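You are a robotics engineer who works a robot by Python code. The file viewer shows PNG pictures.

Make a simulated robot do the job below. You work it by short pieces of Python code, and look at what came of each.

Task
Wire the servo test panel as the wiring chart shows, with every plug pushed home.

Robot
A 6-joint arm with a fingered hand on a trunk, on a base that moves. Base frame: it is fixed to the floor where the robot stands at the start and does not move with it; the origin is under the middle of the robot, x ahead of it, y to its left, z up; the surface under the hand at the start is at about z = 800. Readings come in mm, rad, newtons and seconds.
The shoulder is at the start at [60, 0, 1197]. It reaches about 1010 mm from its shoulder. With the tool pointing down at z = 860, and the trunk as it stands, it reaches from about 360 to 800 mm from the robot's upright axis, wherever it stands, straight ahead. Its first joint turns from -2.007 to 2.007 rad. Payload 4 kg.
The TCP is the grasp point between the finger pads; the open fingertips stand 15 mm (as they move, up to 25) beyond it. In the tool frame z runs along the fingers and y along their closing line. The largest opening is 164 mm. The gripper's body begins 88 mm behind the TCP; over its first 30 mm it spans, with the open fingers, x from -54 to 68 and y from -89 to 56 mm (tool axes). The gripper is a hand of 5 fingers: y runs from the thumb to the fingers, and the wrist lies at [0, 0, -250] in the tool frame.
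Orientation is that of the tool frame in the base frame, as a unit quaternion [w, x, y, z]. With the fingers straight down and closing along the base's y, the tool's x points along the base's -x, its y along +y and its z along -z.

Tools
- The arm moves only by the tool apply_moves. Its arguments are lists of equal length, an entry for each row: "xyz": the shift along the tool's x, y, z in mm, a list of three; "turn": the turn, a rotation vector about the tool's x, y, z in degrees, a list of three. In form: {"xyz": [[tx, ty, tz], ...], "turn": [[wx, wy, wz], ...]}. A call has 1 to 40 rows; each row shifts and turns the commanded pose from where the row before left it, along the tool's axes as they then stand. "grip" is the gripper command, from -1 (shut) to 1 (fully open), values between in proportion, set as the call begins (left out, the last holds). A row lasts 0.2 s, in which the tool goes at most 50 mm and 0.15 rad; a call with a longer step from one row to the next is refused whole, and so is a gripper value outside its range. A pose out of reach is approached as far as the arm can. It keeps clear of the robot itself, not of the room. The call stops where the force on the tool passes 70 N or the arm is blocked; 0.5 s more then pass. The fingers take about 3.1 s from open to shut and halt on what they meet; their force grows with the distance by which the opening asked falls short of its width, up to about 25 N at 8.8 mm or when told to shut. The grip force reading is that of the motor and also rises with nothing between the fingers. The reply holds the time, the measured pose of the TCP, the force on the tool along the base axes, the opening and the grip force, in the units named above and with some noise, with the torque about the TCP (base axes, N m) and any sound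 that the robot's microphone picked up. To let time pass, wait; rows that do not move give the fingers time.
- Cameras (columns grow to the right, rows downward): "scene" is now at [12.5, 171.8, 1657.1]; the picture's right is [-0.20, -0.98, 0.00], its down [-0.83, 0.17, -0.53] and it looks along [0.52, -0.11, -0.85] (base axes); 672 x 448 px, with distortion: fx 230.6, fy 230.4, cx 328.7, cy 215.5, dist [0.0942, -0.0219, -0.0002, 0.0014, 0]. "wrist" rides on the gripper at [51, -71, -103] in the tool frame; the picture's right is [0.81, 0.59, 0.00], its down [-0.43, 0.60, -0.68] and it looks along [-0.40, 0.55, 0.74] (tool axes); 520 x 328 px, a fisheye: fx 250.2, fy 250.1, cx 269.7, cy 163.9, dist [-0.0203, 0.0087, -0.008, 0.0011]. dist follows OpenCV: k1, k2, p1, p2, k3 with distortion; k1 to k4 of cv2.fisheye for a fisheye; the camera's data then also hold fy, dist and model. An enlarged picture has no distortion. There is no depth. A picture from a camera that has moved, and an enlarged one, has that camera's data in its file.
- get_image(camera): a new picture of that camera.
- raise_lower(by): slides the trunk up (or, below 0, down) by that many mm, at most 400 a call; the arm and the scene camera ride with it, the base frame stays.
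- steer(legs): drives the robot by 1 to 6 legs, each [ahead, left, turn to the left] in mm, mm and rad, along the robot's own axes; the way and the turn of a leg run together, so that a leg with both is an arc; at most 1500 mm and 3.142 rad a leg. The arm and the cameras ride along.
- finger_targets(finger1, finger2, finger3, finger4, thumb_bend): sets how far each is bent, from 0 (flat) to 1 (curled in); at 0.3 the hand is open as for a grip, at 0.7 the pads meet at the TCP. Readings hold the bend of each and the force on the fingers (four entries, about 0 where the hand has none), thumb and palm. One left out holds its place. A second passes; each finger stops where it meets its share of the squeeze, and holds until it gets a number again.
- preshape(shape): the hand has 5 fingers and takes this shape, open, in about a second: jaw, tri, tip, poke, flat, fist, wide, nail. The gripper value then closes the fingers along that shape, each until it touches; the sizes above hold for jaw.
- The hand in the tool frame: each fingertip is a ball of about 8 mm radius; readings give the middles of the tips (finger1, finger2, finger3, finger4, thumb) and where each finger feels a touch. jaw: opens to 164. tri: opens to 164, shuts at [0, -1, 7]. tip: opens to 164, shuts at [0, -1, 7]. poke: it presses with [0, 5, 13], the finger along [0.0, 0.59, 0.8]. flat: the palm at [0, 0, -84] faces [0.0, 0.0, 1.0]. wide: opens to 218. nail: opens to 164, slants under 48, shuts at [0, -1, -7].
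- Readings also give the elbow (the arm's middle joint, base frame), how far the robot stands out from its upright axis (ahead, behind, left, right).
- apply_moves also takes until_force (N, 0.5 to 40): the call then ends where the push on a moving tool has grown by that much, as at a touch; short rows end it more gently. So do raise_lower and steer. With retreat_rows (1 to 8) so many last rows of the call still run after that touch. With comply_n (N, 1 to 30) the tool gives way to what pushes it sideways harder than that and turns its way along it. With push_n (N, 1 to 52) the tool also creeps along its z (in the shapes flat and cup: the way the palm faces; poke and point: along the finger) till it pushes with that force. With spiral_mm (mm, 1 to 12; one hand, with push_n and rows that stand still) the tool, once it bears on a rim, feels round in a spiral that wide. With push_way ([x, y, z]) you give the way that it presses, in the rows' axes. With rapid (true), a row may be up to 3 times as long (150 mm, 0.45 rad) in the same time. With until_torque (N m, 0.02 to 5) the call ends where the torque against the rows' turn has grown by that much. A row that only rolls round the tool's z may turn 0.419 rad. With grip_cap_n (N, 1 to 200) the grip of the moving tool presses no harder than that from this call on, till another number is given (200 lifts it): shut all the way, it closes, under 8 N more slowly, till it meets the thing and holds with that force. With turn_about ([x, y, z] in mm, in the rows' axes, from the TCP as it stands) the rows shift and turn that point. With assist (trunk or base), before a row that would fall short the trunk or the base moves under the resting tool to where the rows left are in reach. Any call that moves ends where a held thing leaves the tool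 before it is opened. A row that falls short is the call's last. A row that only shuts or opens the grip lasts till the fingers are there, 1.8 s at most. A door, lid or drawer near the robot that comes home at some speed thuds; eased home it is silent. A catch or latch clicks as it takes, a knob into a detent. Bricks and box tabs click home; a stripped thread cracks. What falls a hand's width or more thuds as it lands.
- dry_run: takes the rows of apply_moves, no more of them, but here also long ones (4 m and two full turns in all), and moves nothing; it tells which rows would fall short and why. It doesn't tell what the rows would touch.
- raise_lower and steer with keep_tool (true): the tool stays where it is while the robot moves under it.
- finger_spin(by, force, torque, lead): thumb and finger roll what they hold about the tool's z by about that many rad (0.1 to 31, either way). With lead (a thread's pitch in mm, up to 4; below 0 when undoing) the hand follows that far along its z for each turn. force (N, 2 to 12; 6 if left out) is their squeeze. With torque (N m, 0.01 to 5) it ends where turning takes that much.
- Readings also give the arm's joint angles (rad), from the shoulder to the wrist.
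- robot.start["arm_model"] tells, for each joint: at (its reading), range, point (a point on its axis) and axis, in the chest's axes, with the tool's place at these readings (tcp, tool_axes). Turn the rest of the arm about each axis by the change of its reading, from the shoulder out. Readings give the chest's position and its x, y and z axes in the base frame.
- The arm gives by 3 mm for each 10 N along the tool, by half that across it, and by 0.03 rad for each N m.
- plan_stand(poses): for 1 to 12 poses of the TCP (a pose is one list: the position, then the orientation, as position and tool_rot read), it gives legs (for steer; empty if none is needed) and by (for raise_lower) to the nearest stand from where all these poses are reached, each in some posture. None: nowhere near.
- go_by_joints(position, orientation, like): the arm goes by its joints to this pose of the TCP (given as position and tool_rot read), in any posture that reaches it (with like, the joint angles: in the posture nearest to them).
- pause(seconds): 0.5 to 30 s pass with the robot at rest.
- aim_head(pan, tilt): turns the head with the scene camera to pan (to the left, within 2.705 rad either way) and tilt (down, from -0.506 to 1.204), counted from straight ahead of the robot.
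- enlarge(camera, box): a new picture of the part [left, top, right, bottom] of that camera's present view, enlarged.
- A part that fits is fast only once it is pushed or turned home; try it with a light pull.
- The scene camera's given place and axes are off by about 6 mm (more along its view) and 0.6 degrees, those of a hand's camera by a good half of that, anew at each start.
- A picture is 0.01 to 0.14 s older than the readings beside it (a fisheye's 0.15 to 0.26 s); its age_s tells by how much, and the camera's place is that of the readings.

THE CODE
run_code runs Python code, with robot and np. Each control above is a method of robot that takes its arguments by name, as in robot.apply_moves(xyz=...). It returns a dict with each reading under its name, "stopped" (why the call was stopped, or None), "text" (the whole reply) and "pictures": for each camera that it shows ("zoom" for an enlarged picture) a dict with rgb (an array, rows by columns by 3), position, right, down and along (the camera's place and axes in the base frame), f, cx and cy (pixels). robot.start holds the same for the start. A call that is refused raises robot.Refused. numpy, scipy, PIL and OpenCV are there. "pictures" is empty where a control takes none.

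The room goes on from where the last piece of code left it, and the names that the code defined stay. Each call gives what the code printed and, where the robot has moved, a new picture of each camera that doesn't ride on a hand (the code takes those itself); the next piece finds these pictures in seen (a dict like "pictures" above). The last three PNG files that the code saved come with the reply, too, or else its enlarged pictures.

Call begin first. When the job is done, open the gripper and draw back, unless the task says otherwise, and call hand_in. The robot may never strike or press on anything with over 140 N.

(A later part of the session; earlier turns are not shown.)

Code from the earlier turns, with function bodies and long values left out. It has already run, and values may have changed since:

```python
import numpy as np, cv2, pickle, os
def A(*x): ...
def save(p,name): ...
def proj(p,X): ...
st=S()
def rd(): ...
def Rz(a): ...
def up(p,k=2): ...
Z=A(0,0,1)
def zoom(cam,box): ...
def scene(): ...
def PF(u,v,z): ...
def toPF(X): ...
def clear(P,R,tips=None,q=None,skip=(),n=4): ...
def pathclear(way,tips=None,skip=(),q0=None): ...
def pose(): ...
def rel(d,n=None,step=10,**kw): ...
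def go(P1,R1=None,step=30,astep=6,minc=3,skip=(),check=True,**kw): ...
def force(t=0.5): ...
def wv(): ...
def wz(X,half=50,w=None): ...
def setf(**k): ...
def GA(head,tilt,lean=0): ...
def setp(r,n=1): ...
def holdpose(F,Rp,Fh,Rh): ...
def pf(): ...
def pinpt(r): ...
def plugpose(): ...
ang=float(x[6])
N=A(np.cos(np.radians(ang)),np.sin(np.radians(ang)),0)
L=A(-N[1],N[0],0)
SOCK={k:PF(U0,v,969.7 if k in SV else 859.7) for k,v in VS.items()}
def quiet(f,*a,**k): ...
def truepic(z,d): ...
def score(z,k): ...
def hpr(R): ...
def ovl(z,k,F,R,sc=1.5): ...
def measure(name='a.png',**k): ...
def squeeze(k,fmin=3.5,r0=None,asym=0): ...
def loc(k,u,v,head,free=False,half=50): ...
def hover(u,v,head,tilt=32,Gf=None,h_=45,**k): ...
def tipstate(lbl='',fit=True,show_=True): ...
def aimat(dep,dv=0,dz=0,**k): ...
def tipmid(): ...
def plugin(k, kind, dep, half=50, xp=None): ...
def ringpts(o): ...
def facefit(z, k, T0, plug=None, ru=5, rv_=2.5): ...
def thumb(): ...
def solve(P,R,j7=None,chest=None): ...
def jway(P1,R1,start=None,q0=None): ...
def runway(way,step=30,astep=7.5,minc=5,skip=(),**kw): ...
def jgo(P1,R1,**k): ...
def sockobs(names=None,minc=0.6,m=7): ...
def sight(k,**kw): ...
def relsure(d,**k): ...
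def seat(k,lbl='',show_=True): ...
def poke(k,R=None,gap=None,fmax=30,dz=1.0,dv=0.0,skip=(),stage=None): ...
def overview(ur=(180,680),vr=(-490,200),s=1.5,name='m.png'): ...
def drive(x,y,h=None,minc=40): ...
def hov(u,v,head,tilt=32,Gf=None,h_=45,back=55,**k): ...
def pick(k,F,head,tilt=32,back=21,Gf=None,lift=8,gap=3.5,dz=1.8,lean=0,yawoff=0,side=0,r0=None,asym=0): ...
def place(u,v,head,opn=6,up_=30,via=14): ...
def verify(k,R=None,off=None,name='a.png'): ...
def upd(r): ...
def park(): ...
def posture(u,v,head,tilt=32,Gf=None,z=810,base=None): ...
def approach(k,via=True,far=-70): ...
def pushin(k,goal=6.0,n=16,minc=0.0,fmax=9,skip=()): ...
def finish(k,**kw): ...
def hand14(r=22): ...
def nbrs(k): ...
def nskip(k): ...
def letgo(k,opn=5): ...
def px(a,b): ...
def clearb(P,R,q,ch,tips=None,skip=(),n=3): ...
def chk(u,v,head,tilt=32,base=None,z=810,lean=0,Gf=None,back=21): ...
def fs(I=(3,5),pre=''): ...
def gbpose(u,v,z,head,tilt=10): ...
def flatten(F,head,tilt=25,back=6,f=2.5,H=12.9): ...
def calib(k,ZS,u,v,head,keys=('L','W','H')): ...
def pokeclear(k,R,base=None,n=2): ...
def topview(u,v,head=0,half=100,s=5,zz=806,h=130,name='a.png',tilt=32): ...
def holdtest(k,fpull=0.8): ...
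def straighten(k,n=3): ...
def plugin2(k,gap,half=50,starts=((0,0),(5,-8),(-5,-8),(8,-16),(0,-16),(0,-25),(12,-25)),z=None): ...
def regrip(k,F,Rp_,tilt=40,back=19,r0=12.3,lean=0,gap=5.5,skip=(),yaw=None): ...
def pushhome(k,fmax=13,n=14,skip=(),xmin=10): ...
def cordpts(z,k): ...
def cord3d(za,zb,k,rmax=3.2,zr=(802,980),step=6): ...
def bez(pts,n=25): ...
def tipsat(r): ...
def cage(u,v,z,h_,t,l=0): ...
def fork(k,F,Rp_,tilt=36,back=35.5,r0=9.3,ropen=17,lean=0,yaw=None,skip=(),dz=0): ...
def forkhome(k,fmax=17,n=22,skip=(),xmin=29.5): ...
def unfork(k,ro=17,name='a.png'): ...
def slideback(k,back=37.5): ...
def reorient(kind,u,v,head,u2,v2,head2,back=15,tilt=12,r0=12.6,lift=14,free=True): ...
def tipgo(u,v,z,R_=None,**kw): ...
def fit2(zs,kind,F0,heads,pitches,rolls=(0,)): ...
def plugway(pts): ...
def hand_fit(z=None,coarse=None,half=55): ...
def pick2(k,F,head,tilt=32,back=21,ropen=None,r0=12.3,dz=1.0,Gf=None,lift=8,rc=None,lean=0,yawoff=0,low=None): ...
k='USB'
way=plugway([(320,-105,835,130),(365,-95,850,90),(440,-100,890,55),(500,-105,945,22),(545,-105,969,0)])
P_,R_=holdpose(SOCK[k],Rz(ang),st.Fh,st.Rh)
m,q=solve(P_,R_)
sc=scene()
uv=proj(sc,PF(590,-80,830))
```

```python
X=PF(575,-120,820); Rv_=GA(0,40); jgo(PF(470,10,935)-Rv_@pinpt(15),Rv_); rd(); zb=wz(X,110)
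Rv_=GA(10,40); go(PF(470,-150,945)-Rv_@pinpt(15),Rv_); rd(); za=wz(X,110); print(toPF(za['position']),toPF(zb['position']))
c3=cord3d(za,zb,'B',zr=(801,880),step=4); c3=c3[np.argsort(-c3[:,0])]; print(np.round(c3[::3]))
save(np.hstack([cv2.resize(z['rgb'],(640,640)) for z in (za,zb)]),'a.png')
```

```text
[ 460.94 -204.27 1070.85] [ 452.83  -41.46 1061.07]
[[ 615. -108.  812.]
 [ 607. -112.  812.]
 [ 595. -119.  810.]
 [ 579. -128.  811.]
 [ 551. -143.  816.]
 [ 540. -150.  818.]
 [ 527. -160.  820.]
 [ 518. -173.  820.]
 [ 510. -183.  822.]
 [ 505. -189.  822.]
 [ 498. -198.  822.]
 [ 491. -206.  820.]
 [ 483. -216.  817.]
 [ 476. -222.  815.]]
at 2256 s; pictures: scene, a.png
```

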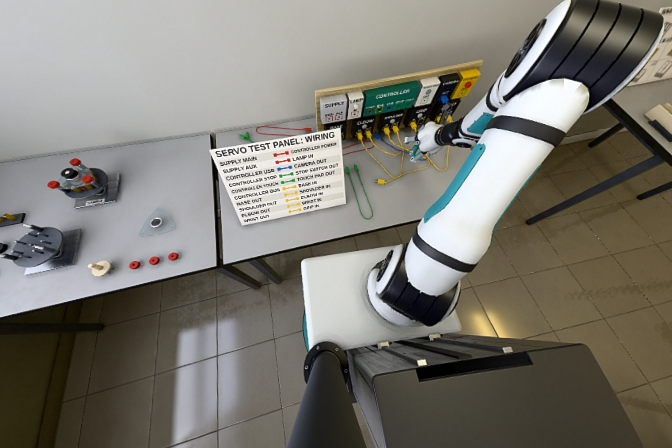

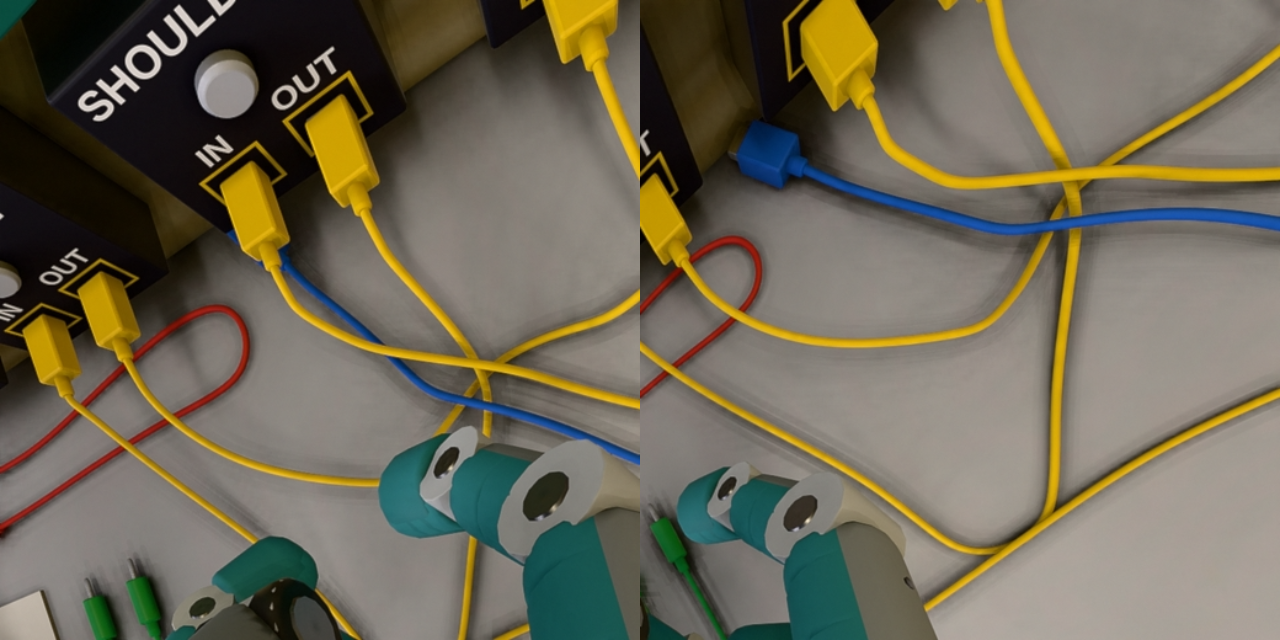

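```python
R=GA(52,15); Cp=PF(495,-201.5,821); P=PF(494,-202.5,811.5)-R@pinpt(8); setp(13.5)
go(P+Z*60,R); go(P+Z*22,R,step=8); rd(); z=wz(Cp,70); im=z['rgb'].copy(); u_,v_=proj(z,Cp); cv2.circle(im,(int(u_),int(v_)),4,(255,0,255),1); save(im,'b.png')
quiet(go,P,R,step=4,until_force=2,minc=0); rd(); print(toPF(tipmid()),pf()); z=wz(Cp,70); im=z['rgb'].copy(); u_,v_=proj(z,Cp); cv2.circle(im,(int(u_),int(v_)),4,(255,0,255),1); save(im,'a.png')
```

```text
[ 495.49 -202.07  812.16] (0.1, 0.1)
at 2263 s; pictures: scene, b.png, a.png
```

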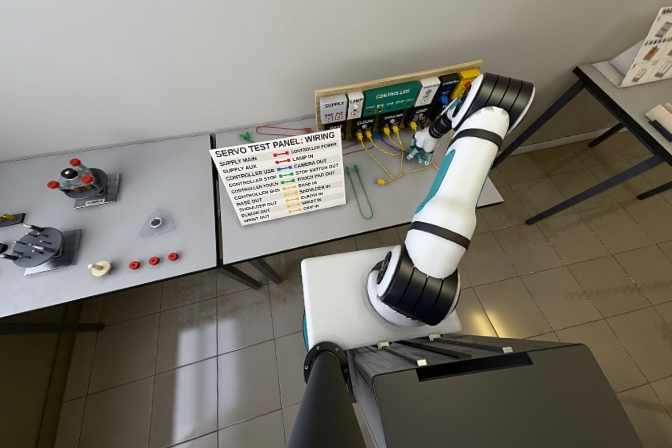

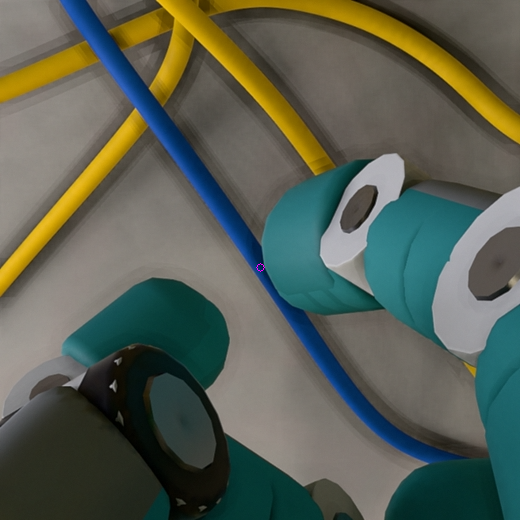

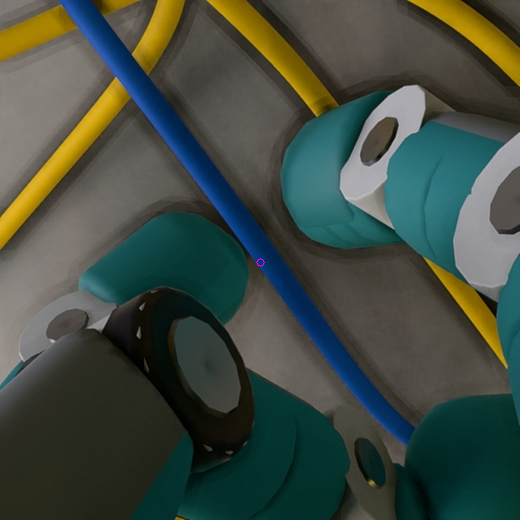

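```python
setp(6); rd(); fs((1,4)); relsure(Z*30,step=4); rd(); save(wz(tipmid(),80)['rgb'],'b.png')
r=quiet(go,*cage(520,-115,865,48,25),step=7,until_force=2); rd(); print(r['stopped'],st.r['mean force']); save(up(wv(),2),'a.png')
sc=scene(); uv=proj(sc,PF(560,-100,840)); save(zoom('scene',[uv[0]-45,uv[1]-28,uv[0]+45,uv[1]+32])['rgb'],'c.png')
```

```text
f1[8.19 0.35 6.  ] F=0.0 t=None f4[ 8.1 -0.   5.9] F=0.0 t=None ft [-0.3, -0.6, 0.3]
None [0.07, 0.08, 0.09]
at 2272 s; pictures: scene, b.png, a.png, c.png
```

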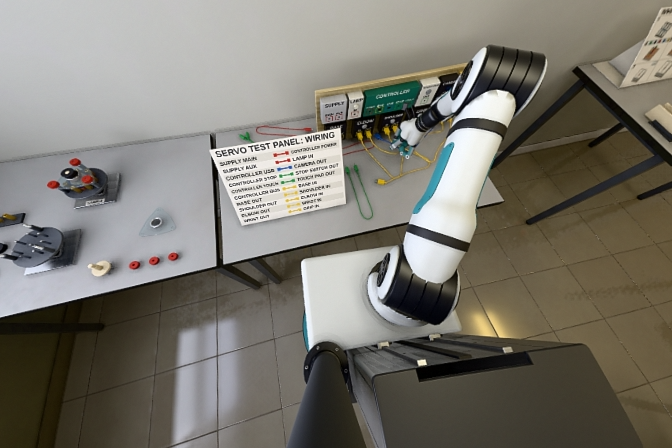

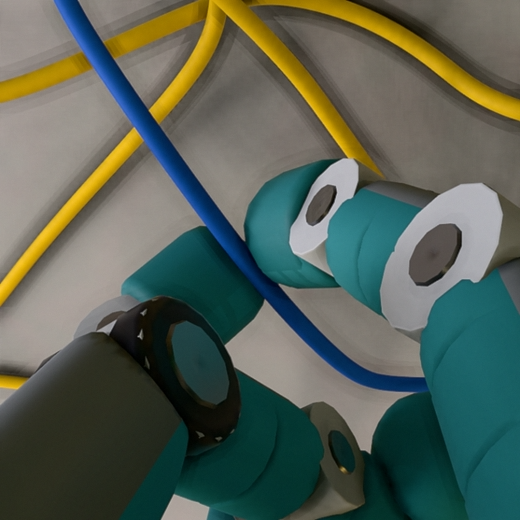

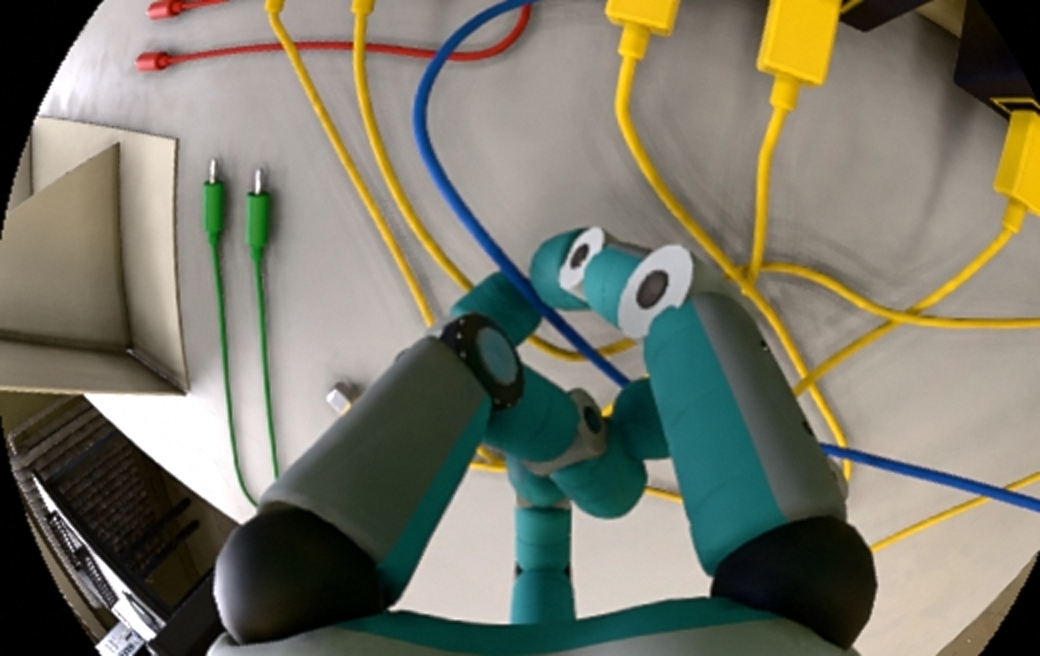

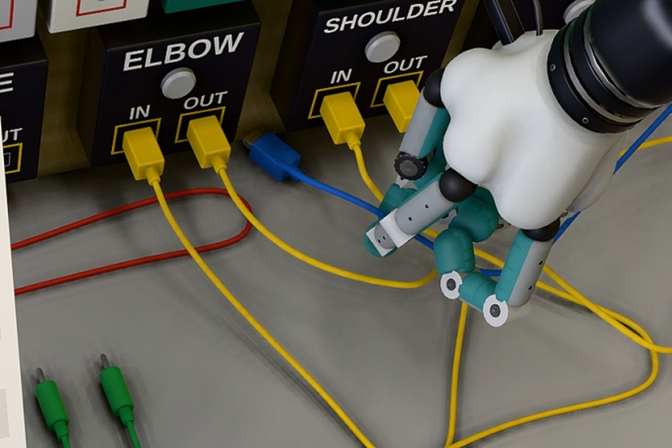

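```python
r=quiet(go,*cage(515,-90,950,45,25),step=6,until_force=1.8); rd(); print(r['stopped'],st.r['mean force']); save(up(wv(),2),'a.png')
sc=scene(); uv=proj(sc,PF(560,-100,870)); save(zoom('scene',[uv[0]-55,uv[1]-35,uv[0]+55,uv[1]+38])['rgb'],'c.png')
```

```text
None [0.01, -0.53, -0.39]
at 2276 s; pictures: scene, a.png, c.png
```

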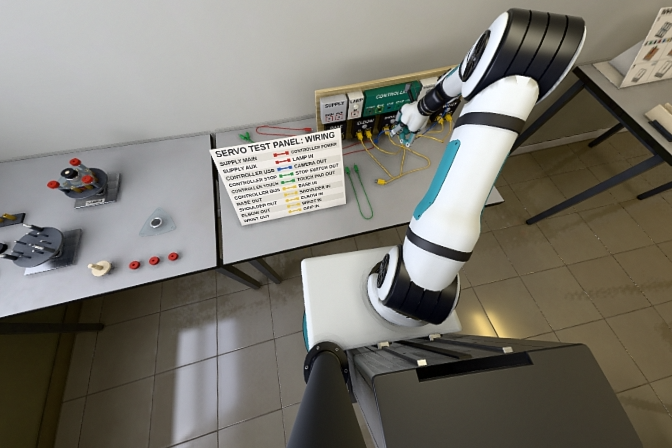

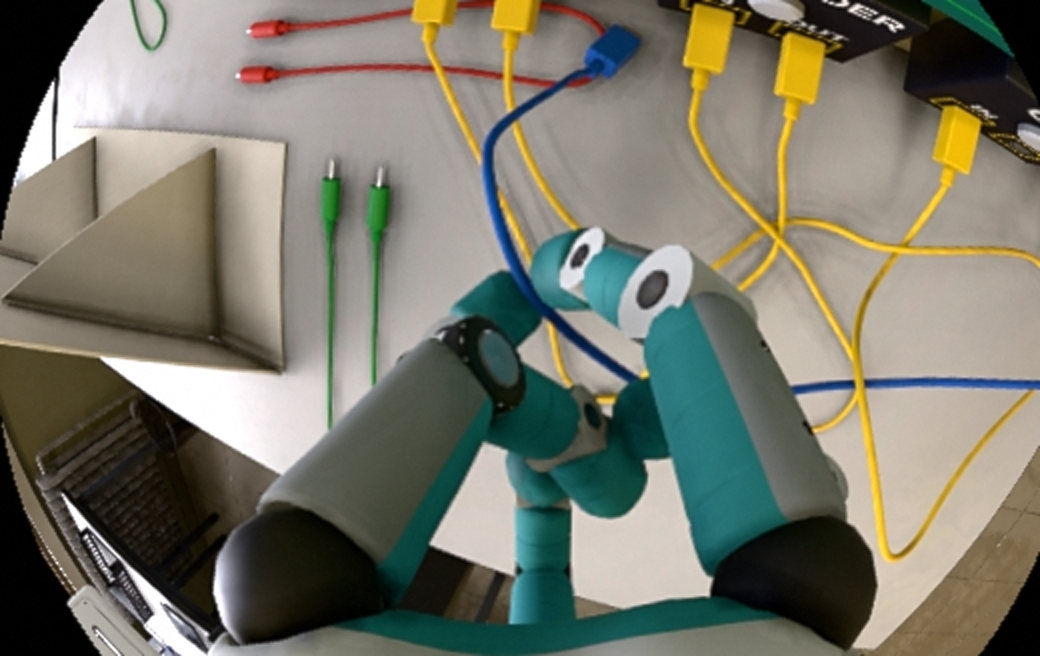

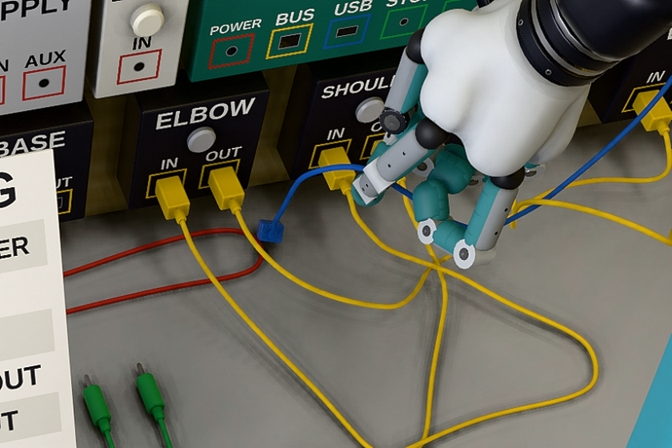

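```python
r=quiet(go,*cage(495,-105,1015,45,25),step=6,until_force=2); print(r['stopped'])
r=quiet(go,*cage(400,-130,1010,50,20),step=6,until_force=2); rd(); print(r['stopped'],st.r['mean force']); save(up(wv(),2),'a.png')
sc=scene(); uv=proj(sc,PF(480,-170,900)); save(zoom('scene',[uv[0]-70,uv[1]-45,uv[0]+70,uv[1]+48])['rgb'],'c.png')
```

```text
None
None [0.36, -0.24, -0.19]
at 2285 s; pictures: scene, a.png, c.png
```

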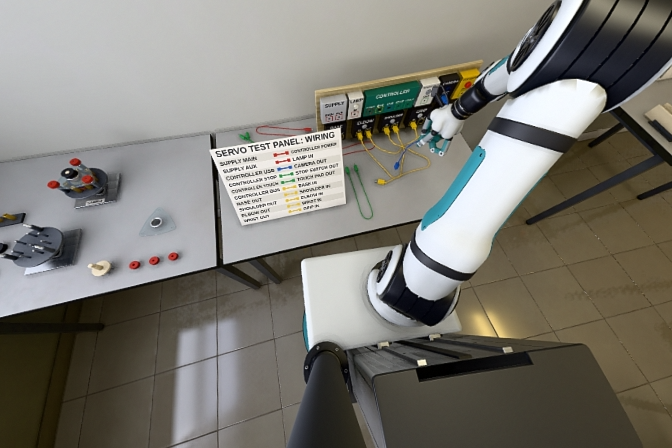

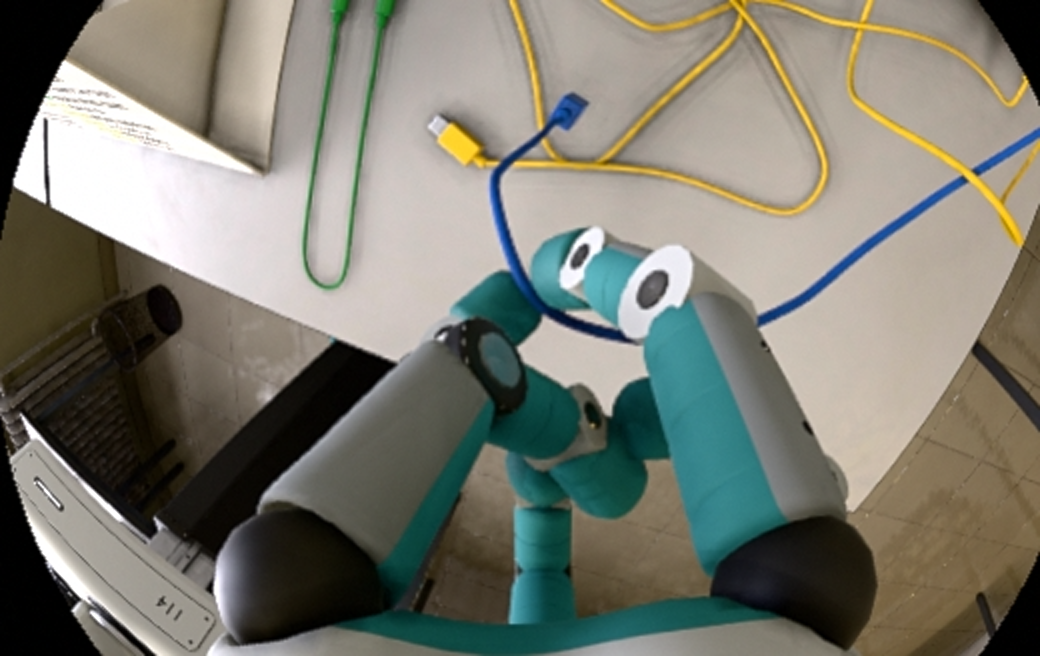

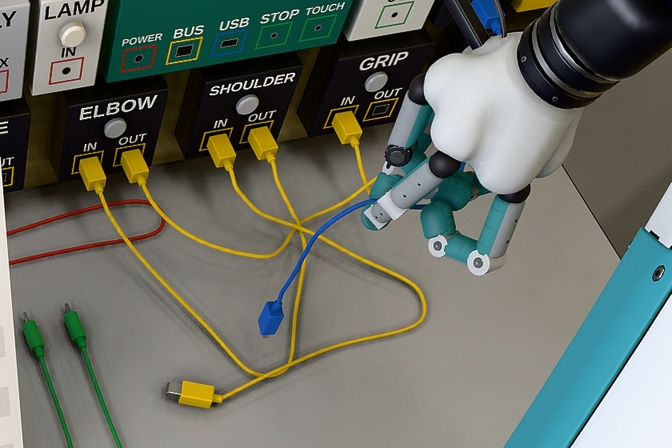

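```python
r=quiet(go,*cage(315,-205,1015,45,15),step=7,until_force=2); print(r['stopped']); force(1.5)
r=quiet(go,*cage(300,-222,940,42,15),step=5,until_force=2); print(r['stopped'])
r=quiet(go,*cage(262,-268,860,42,15),step=6,until_force=2); print(r['stopped'])
r=quiet(go,*cage(255,-280,822,42,15),step=6,until_force=2); print(r['stopped']); setp(21); relsure(Z*70,step=10); rd(); save(up(wv(),2),'a.png'); park(); overview()
```

```text
stopped in row 17: the force on the tool changed by as much as was asked; the commanded pose now lies on the row's line, as far along as the tool got
stopped in row 14: the force on the tool changed by as much as was asked; the commanded pose now lies on the row's line, as far along as the tool got
stopped in row 6: the force on the tool changed by as much as was asked; the commanded pose now lies on the row's line, as far along as the tool got
stopped in row 7: the force on the tool changed by as much as was asked; the commanded pose now lies on the row's line, as far along as the tool got
at 2308 s; pictures: scene, a.png, m.png
```

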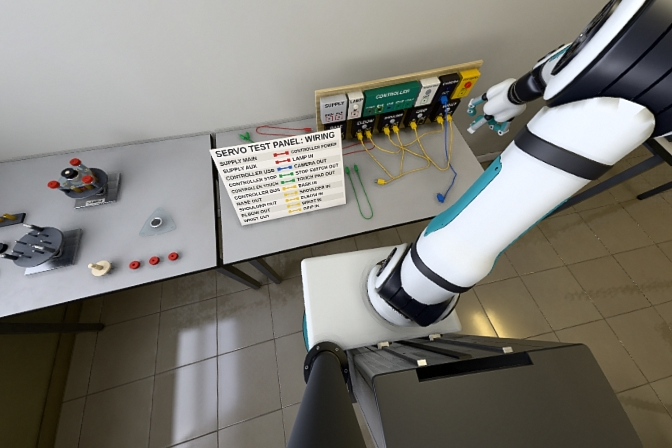

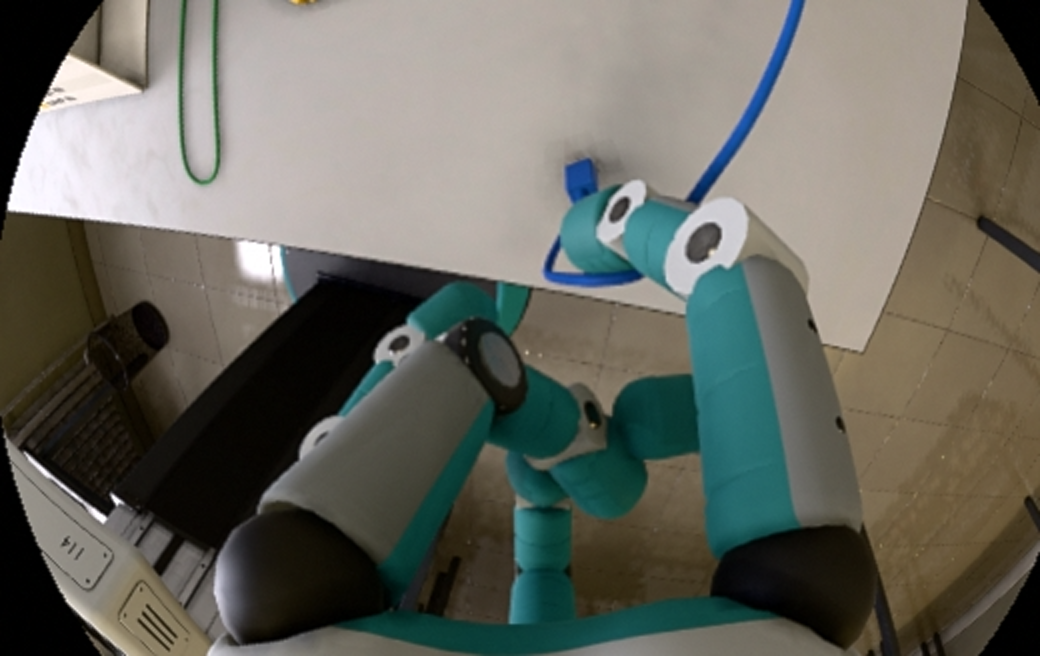

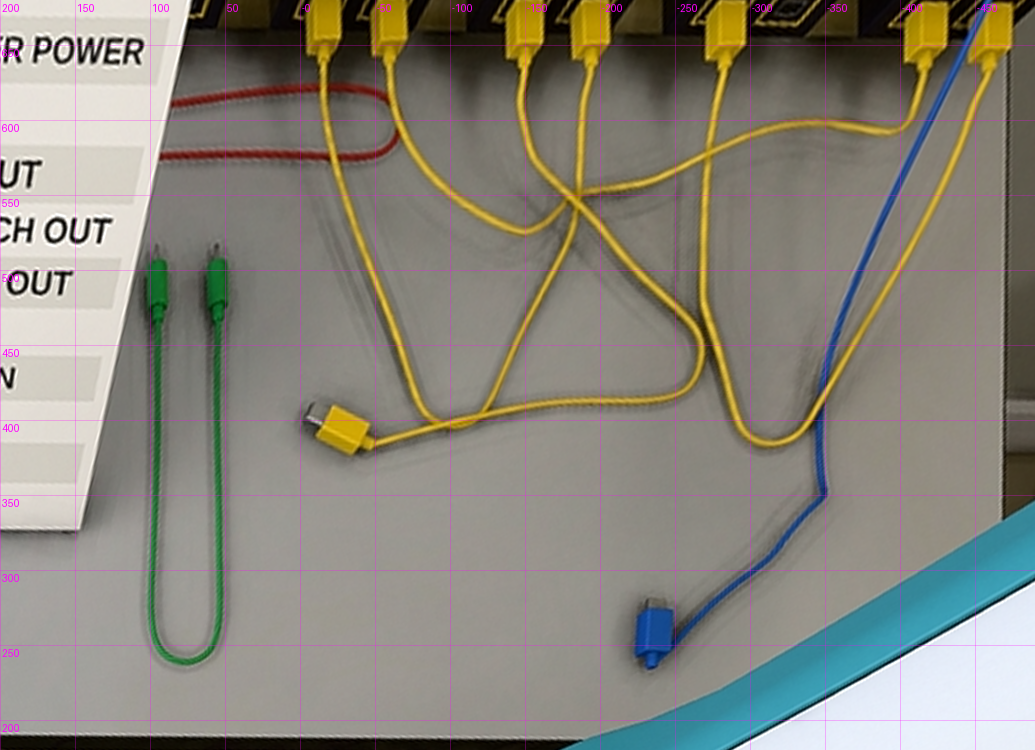

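```python
def f23(): return np.round(st.r['fingertips'][1],1),np.round(st.r['fingertips'][2],1),st.r['bend'][1:3],st.r['finger forces'][1:3]
for seq in [(45,25),(50,20),(60,20),(70,22)]:
    hand14(19); print(seq)
    for r_ in seq:
        setf(f2=r_,f3=r_); rd(); print('   ',*f23())
    setp(12.3); rd(); print('   after pinch call',*f23())
```

```text
(45, 25)
    [ 15.   20.1 -13. ] [-14.3  19.6 -12.6] [0.7, 0.7] [0.0, 0.1]
    [13.8 19.2  4.2] [-14.5  19.1   3.9] [0.64, 0.64] [0.1, 0.0]
   after pinch call [14.9 21.8  7.4] [-15.6  20.5   6.6] [0.61, 0.61] [0.0, 0.0]
(50, 20)
    [ 16.9  24.  -13. ] [-16.9  24.4 -13.3] [0.66, 0.66] [0.0, 0.0]
    [ 9.3 11.4  0.9] [-8.1 11.8  1. ] [0.7, 0.7] [0.0, 0.0]
   after pinch call [11.5 16.1  6.2] [-12.4  16.2   6.1] [0.64, 0.64] [0.1, 0.0]
(60, 20)
    [21.3 29.7 -9.4] [-21.8  29.3 -10.1] [0.61, 0.61] [0.1, 0.0]
    [ 9.4 12.5  3.4] [-8.4 13.   2. ] [0.68, 0.69] [0.0, 0.0]
   after pinch call [11.6 15.7  7.9] [-11.6  16.9   5.9] [0.64, 0.64] [0.1, 0.1]
(70, 22)
    [23.6 32.3 -9.2] [-23.8  32.2 -11.1] [0.58, 0.59] [0.1, 0.0]
    [10.4 15.6  4.2] [-9.8 14.6  3.4] [0.66, 0.67] [0.0, 0.1]
   after pinch call [13.3 18.6  6.5] [-12.7  17.7   7. ] [0.63, 0.63] [0.0, 0.0]
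at 2359 s; pictures: scene
```

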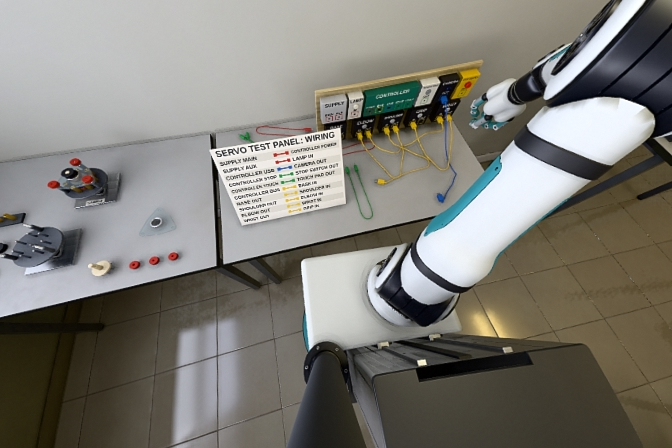

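```python
def relp(t,i=1):
    tp=A(st.r['fingertips'][i]); dy=tp[1]+4.6; dz=tp[2]-7.8; c,s_=np.cos(np.radians(t)),np.sin(np.radians(t)); return np.round(A(tp[0],dy*c-dz*s_,-dy*s_-dz*c),1)
for seq in [(40,21),(45,20),(50,19),(50,19),(45,22)]:
    hand14(19.2); setf(f2=seq[0],f3=seq[0]); rd(); a1=relp(28),relp(28,2); b1=st.r['bend'][1]
    setf(f1=12.3,f4=12.3,f2=seq[1],f3=seq[1]); rd(); print(seq,'x,back,up:',*a1,b1,'->',relp(28),relp(28,2),st.r['bend'][1:3],st.r['finger forces'][:4])
save(up(wv(),2),'a.png'); sc=scene(); uv=proj(sc,pose()[0]); save(zoom('scene',[uv[0]-24,uv[1]-16,uv[0]+24,uv[1]+16])['rgb'],'c.png')
```

```text
(40, 21) x,back,up: [12.9 29.2  9.3] [-12.9  30.9   8.6] 0.72 -> [11.4 19.9 -5.2] [-11.6  19.   -4.1] [0.67, 0.66] [0.0, 0.0, 0.1, 0.0]
(45, 20) x,back,up: [14.7 32.1  7.5] [-14.6  31.    6.7] 0.7 -> [ 8.7 17.1 -2.2] [-8.7 17.2 -2.6] [0.7, 0.69] [0.1, 0.0, 0.0, 0.0]
(50, 19) x,back,up: [17.3 34.7  4.4] [-17.2  35.6   5.3] 0.66 -> [ 9.5 16.9 -2.3] [-9.3 17.9 -1.3] [0.69, 0.7] [0.0, 0.1, 0.1, 0.0]
(50, 19) x,back,up: [16.6 34.6  4.2] [-18.3  33.2   3. ] 0.66 -> [ 8.4 17.2 -2.7] [-9.3 18.8 -3.3] [0.69, 0.68] [0.0, 0.1, 0.0, 0.0]
(45, 22) x,back,up: [14.5 32.1  7.3] [-14.1  31.2   7.9] 0.7 -> [10.  17.8 -3.4] [-10.3  19.9  -4.7] [0.67, 0.67] [0.0, 0.0, 0.0, 0.0]
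at 2416 s; pictures: scene, a.png, c.png
```

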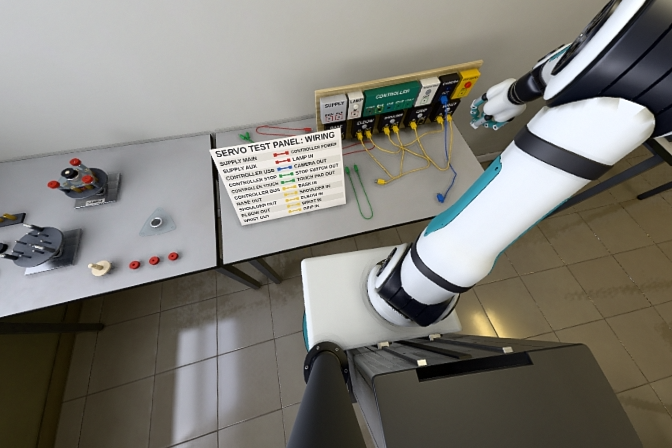

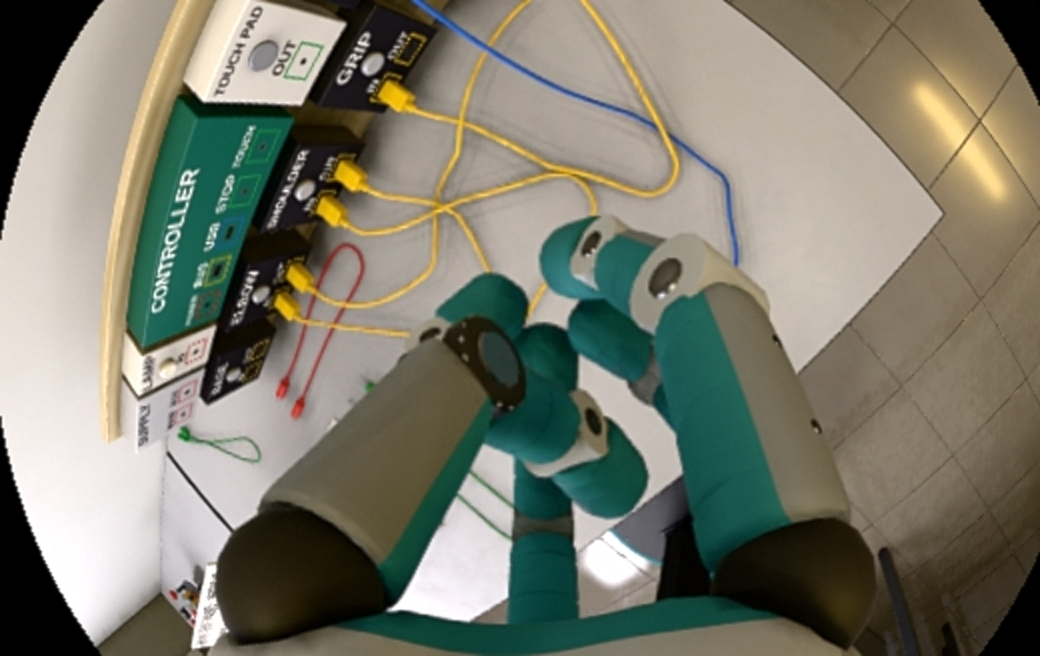

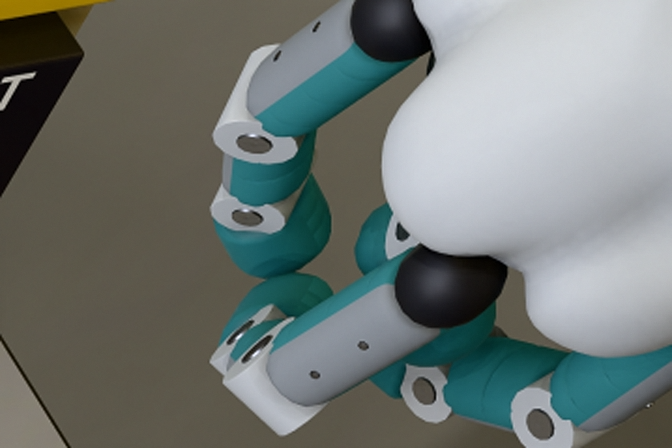

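```python
hand14(20); k='CAM'; R=GA(0,34); P=SOCK[k]-N*80+Z*35-R@pinpt(15); jgo(P,R); rd(); st.sk=None; sight(k); F,Rp_,im,n=plugin2(k,0.0,starts=((0,-1),(0,-6),(4,-3),(-4,-3))); save(im,'c.png')
rel(-N*80+Z*30+L*40); print(chk(310,-170,105,26)); print(chk(272,-235,0,15))
hov(272,-235,0,tilt=18); F,head,im=loc('B',272,-235,0,free=True); save(im,'b.png')
```

```text
sight [ 0.86 -0.01 -0.07] rms 0.02 STOP TOUCH TP
in socket: front [-0.93  0.84 -0.81] hpr [-6.55 -3.44  0.04] 276 0.03
(0.34, array([0.76, 1.07, 0.  , 1.42, 0.23, 1.08, 0.32]), [(2.6, 'table', 'f4l2'), (204.6, 'plugCAM', 'wrist'), (209.8, 'plugGI', 'f2l0')])
(0.55, array([0.93, 0.78, 0.  , 2.01, 0.83, 0.3 , 1.34]), [(2.2, 'table', 'f4l2'), (294.7, 'plugCAM', 'cam'), (301.4, 'plugGI', 'cam')])
loc [ 278.13 -240.05  805.15] [-3.24  0.21 -0.05] 275 0.019
at 2434 s; pictures: scene, c.png, b.png
```

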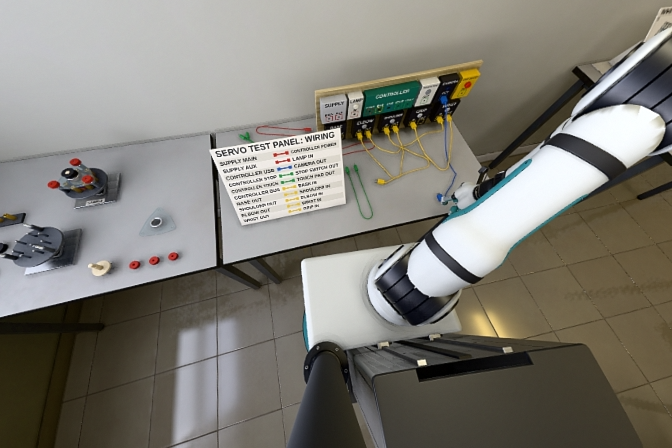

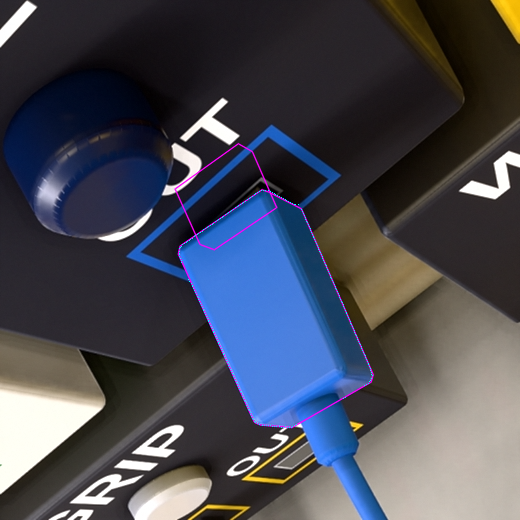

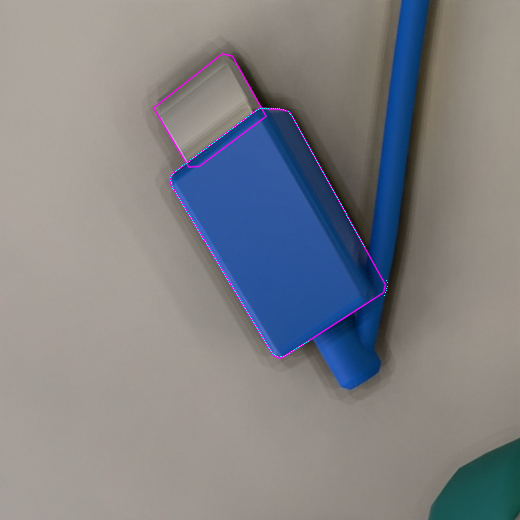

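```python
import inspect, time
import sys, dis
print(sys.version)
def pseudo(f):
    co=f.__code__ if hasattr(f,'__code__') else f
    lines={}; cur=None
    for ins in dis.get_instructions(co):
        ln=getattr(ins,'positions',None).lineno if getattr(ins,'positions',None) else (ins.starts_line or cur)
        cur=ln
        o=ins.opname
        if o in('RESUME','PUSH_NULL','PRECALL','CACHE','POP_TOP','COPY_FREE_VARS','MAKE_CELL','NOP','EXTENDED_ARG','LOAD_CLOSURE','MAKE_FUNCTION'): continue
        if o.startswith('LOAD_'):
            t=ins.argrepr.replace('NULL + ','').replace('NULL|self + ','').replace(' + NULL','')
            if 'code object' in t: t='<fn>'
            if o in('LOAD_ATTR','LOAD_METHOD'): t='.'+t
        elif o.startswith('STORE_'): t='=>'+ins.argrepr
        elif o=='BINARY_OP' or o=='COMPARE_OP': t=ins.argrepr
        elif o.startswith('CALL'): t='()%s'%(ins.arg if ins.arg is not None else '')
        elif o=='KW_NAMES': t='kw'+str(co.co_consts[ins.arg])
        elif o=='BINARY_SUBSCR': t='[]'
        elif o=='UNARY_NEGATIVE': t='neg'
        elif 'JUMP' in o: t='J'+('F' if 'FALSE' in o else 'T' if 'TRUE' in o else 'NN' if 'NOT_NONE' in o else 'N' if 'NONE' in o else '')
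        elif o.startswith('RETURN'): t='ret '+(ins.argrepr or '')
        elif o.startswith('BUILD_'): t=o[6:9].lower()+str(ins.arg)
        else: t=o.lower()[:8]
        lines.setdefault(ln,[]).append(t)
    return '\n'.join('  '+' '.join(v) for k,v in sorted(lines.items(),key=lambda a:a[0] or 0))
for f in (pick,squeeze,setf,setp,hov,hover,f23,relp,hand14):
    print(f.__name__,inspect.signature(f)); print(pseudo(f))
```

```text
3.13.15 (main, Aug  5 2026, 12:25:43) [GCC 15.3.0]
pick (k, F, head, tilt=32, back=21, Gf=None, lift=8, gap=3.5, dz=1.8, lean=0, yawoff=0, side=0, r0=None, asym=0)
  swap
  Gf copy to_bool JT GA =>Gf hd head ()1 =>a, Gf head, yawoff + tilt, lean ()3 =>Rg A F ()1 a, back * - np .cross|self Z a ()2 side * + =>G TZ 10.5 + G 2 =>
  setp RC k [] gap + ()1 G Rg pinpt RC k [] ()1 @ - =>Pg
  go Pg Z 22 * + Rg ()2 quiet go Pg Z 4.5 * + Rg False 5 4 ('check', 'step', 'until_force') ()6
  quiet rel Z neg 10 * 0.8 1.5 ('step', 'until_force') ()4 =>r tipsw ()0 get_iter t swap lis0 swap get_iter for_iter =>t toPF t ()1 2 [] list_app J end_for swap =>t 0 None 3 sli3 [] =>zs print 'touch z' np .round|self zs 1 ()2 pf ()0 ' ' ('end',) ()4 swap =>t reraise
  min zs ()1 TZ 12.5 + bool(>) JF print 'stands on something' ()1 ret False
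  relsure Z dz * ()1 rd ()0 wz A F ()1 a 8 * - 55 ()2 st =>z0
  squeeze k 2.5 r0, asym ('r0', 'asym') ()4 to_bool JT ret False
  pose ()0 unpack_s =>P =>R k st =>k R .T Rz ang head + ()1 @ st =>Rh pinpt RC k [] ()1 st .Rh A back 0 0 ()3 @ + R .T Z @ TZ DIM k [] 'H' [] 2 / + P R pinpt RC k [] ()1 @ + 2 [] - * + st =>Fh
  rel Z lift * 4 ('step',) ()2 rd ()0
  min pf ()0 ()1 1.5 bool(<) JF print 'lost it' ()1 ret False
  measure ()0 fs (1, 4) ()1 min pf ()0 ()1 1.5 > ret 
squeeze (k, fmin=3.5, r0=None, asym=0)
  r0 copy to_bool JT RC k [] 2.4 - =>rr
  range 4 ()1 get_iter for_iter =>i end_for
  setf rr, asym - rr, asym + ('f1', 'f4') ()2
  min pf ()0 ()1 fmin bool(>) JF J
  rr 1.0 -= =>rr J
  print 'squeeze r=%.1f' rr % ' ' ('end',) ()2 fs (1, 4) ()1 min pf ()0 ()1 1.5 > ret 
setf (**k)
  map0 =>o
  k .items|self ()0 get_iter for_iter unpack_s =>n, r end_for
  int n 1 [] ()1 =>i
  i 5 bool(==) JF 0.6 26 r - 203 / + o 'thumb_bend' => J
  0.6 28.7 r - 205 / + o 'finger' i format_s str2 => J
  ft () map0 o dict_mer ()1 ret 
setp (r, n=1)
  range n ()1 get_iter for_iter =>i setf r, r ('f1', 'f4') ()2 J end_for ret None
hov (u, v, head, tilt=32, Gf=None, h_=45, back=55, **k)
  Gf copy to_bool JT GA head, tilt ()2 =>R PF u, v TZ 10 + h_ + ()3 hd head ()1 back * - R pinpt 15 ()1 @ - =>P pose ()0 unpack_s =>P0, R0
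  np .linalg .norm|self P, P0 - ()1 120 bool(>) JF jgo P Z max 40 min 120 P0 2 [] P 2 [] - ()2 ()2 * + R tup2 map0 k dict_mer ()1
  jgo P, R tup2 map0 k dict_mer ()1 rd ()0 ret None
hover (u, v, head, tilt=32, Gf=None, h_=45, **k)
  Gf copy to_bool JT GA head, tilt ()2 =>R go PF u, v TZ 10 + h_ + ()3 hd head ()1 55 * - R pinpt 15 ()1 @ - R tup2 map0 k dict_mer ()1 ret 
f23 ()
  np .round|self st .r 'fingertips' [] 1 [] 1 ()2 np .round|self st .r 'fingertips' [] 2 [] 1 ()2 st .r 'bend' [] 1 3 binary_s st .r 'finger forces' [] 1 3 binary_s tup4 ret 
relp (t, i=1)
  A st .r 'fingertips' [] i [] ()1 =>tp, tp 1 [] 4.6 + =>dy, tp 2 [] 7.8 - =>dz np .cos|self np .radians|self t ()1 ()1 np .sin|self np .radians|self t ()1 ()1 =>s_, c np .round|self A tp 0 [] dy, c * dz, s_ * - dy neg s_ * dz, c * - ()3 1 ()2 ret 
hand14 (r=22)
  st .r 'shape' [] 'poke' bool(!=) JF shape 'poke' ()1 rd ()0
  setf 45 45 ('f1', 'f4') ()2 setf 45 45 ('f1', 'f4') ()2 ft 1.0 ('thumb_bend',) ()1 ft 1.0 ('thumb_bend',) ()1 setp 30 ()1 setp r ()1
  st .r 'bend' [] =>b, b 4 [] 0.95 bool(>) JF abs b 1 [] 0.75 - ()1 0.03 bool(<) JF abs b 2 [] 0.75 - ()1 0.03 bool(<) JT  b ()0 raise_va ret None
at 2434 s; pictures: none, as the robot has not moved
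```

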